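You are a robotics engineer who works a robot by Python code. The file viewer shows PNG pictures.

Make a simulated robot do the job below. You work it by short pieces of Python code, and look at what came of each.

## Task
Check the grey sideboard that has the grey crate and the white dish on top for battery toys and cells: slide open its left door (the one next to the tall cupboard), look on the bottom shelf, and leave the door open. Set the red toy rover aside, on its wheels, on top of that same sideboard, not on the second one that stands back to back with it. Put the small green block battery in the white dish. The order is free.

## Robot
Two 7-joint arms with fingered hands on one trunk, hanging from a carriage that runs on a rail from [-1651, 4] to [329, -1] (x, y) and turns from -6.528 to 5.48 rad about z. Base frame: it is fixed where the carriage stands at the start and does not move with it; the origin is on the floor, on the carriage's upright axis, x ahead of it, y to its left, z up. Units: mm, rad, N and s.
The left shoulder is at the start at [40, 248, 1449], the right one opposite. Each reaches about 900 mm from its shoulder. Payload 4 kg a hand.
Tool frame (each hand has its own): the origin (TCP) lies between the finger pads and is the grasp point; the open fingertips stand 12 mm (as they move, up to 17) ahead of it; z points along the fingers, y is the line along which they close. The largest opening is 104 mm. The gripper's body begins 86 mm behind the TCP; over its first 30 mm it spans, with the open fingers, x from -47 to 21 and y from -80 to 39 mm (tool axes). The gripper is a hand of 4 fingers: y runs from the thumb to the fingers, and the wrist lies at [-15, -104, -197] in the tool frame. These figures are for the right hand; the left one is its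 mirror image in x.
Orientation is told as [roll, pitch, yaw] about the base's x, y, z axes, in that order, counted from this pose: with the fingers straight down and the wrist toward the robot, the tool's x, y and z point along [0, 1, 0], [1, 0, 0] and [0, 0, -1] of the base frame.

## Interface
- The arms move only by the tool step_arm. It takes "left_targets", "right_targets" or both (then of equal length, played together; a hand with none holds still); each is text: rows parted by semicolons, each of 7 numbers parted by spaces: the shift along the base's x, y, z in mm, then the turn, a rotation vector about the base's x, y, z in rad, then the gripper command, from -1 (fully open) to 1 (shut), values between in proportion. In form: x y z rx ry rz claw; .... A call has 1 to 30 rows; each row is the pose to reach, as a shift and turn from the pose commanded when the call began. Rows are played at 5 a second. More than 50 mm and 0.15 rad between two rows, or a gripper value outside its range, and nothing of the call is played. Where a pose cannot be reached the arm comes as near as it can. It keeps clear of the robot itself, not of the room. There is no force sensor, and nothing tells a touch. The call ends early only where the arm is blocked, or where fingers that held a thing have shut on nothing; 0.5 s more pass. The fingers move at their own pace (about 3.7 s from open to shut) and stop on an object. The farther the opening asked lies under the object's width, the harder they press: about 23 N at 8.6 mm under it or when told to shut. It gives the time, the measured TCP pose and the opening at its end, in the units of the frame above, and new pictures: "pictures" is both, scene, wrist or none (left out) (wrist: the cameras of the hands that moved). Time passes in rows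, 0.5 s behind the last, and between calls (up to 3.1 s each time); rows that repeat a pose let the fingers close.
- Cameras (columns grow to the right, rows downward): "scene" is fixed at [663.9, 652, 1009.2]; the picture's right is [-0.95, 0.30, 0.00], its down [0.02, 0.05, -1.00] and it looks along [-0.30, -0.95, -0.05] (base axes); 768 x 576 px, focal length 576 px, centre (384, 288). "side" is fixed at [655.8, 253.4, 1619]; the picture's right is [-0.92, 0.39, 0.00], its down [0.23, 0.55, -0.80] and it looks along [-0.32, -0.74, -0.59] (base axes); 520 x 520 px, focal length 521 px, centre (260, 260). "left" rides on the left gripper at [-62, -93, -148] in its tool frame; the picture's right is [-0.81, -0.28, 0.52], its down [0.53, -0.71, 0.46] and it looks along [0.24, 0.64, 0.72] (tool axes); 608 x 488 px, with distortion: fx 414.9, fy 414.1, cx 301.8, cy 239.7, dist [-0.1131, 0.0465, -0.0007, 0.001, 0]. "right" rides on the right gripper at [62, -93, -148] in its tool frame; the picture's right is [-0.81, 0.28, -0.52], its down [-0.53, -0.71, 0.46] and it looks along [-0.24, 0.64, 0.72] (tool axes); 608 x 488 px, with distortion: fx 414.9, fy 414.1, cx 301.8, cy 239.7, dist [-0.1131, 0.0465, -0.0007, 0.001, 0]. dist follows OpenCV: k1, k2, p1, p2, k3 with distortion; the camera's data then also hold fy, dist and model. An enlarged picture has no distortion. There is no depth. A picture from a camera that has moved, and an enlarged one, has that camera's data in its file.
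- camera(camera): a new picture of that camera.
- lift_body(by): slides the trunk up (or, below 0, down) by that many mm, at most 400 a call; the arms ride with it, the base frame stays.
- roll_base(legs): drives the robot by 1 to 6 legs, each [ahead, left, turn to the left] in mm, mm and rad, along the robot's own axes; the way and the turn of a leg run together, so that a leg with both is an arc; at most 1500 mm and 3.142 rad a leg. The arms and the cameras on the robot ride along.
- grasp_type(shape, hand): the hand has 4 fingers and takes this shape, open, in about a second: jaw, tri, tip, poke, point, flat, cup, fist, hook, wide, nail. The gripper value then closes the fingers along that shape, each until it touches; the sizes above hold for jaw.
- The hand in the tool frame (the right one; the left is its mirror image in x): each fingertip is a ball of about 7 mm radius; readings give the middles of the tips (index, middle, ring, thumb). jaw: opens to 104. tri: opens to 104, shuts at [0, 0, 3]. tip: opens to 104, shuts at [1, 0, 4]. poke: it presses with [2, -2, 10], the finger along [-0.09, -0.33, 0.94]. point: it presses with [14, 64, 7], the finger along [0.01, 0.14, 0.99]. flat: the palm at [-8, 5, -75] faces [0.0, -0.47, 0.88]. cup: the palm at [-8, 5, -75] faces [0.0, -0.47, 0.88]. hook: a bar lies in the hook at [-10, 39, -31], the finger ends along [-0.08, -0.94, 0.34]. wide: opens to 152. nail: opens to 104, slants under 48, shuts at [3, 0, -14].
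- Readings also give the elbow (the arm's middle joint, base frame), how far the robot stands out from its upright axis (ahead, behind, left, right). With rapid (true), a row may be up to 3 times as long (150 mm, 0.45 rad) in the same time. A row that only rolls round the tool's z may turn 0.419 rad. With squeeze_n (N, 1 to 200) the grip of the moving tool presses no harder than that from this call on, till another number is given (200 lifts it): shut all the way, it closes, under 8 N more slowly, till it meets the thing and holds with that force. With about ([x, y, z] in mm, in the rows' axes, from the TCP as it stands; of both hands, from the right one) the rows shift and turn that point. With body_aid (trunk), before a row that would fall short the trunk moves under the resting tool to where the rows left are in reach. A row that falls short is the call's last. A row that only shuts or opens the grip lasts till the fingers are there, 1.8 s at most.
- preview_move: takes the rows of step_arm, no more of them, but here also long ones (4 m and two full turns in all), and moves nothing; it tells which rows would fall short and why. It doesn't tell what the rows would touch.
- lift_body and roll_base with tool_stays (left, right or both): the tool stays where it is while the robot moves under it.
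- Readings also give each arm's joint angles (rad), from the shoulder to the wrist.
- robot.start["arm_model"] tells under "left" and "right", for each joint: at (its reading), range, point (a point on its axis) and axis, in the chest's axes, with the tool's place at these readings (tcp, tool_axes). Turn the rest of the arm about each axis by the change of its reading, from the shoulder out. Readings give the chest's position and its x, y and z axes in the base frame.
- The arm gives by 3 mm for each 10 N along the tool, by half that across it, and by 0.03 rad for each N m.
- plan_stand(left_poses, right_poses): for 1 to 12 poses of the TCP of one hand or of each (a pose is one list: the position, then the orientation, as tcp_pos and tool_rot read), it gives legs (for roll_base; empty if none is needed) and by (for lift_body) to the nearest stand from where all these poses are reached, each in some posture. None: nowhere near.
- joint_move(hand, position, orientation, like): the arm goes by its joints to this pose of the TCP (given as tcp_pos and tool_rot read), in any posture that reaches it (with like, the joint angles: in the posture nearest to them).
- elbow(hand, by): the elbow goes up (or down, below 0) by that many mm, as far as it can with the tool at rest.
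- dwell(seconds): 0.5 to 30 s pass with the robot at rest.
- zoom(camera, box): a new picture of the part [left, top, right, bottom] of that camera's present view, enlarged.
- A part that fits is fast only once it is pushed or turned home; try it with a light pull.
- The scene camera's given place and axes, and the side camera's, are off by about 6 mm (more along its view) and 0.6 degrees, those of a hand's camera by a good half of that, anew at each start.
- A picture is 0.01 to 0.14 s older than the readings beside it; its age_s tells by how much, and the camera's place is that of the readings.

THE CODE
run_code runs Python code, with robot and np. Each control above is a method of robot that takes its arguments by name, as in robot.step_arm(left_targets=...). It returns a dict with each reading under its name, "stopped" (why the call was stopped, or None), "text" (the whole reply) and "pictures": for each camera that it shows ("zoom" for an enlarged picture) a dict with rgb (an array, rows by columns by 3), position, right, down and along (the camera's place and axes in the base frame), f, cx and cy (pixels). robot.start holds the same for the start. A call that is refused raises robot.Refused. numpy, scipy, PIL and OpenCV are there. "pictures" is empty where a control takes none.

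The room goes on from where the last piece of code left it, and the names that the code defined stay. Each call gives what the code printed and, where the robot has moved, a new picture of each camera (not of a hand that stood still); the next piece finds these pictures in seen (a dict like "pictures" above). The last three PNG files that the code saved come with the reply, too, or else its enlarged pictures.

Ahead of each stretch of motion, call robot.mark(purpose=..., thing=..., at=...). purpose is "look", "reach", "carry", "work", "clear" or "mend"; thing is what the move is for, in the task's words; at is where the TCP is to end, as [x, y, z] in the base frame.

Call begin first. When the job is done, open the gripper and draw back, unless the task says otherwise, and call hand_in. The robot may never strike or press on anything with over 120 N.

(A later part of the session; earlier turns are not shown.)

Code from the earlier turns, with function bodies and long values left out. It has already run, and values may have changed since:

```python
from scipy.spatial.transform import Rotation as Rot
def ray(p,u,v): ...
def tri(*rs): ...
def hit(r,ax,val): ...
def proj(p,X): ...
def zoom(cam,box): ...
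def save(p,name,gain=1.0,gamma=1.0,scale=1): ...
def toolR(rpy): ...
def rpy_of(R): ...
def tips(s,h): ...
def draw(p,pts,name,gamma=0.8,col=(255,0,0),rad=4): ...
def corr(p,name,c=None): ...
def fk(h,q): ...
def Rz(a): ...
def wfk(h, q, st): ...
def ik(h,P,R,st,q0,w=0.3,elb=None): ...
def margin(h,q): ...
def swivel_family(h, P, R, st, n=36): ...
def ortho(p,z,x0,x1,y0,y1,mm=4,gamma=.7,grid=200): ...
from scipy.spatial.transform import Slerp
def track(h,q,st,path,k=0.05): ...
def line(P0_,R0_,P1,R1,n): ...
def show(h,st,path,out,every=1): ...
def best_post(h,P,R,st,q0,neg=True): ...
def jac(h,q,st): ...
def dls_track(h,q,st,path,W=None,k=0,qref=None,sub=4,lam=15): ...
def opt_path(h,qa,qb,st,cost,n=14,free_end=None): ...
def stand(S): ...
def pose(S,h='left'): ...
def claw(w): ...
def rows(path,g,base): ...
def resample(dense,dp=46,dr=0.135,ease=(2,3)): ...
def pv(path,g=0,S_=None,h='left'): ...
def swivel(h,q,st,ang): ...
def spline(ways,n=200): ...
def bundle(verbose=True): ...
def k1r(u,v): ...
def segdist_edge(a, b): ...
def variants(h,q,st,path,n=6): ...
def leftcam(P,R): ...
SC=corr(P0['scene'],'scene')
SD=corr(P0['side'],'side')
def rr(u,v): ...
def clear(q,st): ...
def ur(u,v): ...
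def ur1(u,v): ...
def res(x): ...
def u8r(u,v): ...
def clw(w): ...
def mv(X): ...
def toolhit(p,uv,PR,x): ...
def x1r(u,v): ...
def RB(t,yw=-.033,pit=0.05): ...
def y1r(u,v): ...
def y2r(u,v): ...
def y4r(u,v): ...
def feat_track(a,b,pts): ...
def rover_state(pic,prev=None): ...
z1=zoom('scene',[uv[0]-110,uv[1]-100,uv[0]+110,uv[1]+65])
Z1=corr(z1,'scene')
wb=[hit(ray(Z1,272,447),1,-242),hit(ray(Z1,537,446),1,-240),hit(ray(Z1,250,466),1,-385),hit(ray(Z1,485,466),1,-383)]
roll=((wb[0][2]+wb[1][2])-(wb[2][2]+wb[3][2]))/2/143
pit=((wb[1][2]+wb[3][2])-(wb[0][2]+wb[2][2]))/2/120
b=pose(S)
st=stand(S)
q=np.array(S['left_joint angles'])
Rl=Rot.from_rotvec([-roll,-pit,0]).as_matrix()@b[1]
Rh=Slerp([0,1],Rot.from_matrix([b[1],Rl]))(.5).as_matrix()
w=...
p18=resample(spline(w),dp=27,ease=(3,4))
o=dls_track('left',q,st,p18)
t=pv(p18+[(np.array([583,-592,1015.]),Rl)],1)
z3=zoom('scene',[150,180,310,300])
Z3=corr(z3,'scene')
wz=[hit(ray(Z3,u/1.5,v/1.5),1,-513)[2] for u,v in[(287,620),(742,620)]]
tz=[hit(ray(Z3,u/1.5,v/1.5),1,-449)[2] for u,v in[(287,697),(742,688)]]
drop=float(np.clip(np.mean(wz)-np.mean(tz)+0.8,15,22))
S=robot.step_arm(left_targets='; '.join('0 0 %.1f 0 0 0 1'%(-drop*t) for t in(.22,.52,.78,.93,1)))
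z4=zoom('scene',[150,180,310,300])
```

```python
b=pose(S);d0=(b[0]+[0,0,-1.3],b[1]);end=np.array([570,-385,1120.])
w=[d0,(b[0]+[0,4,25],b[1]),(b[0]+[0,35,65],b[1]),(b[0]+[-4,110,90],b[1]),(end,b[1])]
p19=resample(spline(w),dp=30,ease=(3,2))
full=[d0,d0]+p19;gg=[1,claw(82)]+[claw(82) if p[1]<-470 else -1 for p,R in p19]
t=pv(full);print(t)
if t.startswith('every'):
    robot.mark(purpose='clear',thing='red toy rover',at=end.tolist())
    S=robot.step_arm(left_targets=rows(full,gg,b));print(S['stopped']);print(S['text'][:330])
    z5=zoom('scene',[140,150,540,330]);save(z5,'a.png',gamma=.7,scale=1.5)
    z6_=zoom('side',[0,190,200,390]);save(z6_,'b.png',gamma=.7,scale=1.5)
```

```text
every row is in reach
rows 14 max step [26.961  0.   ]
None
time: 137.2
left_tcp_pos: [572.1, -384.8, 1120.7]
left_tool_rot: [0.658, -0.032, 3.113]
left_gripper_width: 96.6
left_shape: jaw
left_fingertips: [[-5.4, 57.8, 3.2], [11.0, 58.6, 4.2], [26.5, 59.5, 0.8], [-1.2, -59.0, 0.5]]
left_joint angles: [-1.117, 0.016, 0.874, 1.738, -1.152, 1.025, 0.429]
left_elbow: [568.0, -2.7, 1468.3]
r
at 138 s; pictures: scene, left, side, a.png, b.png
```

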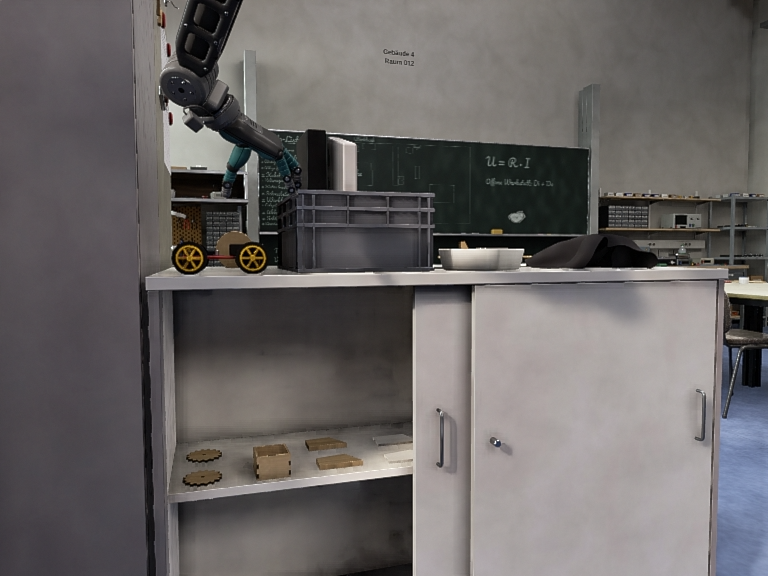

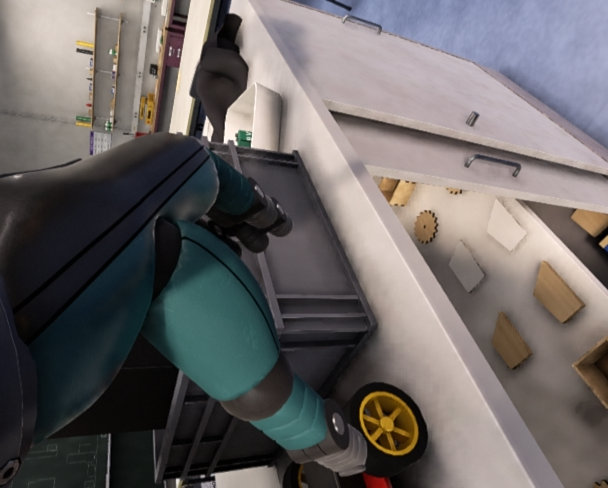

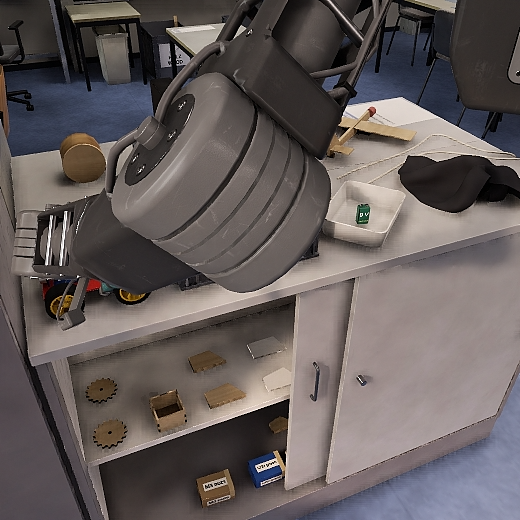

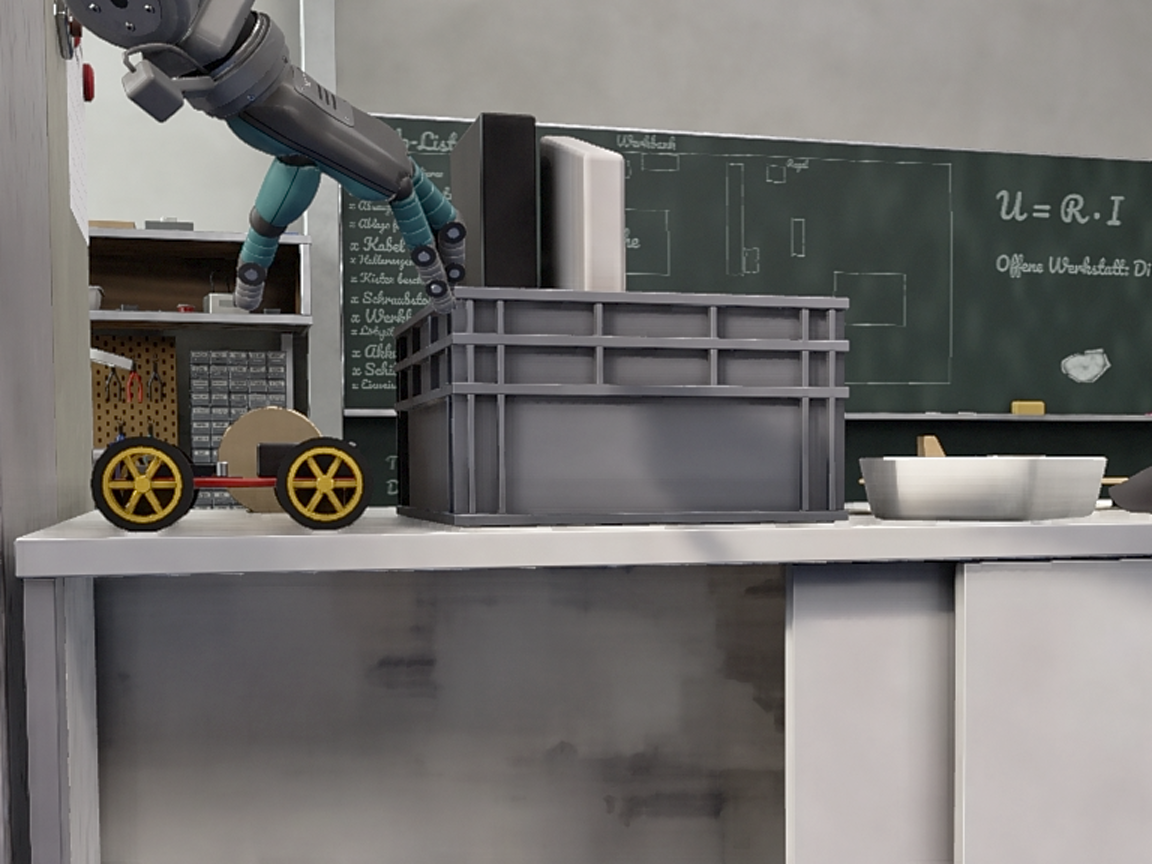

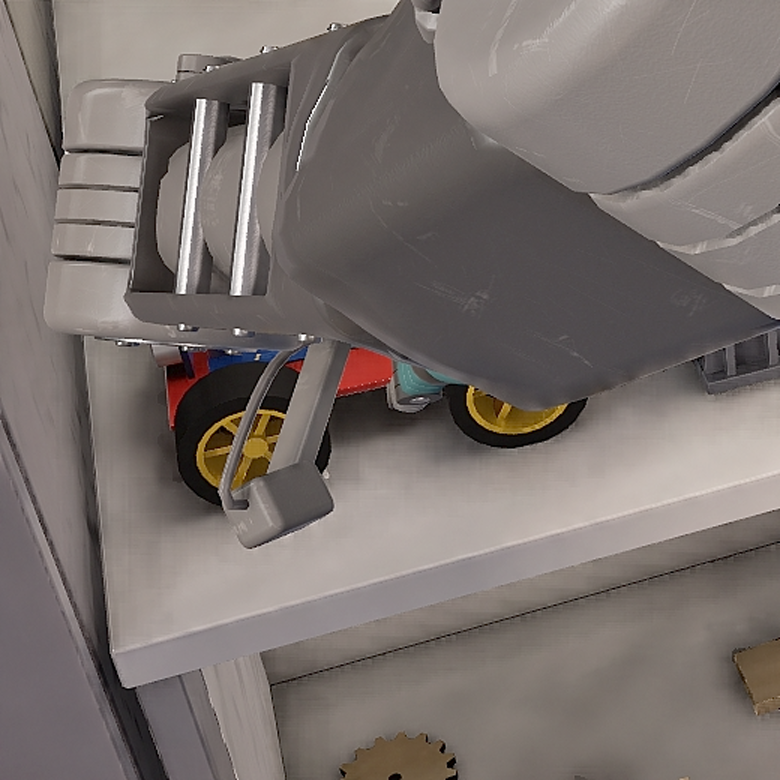

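Request:
hand_in()

```text
Handed in.
```

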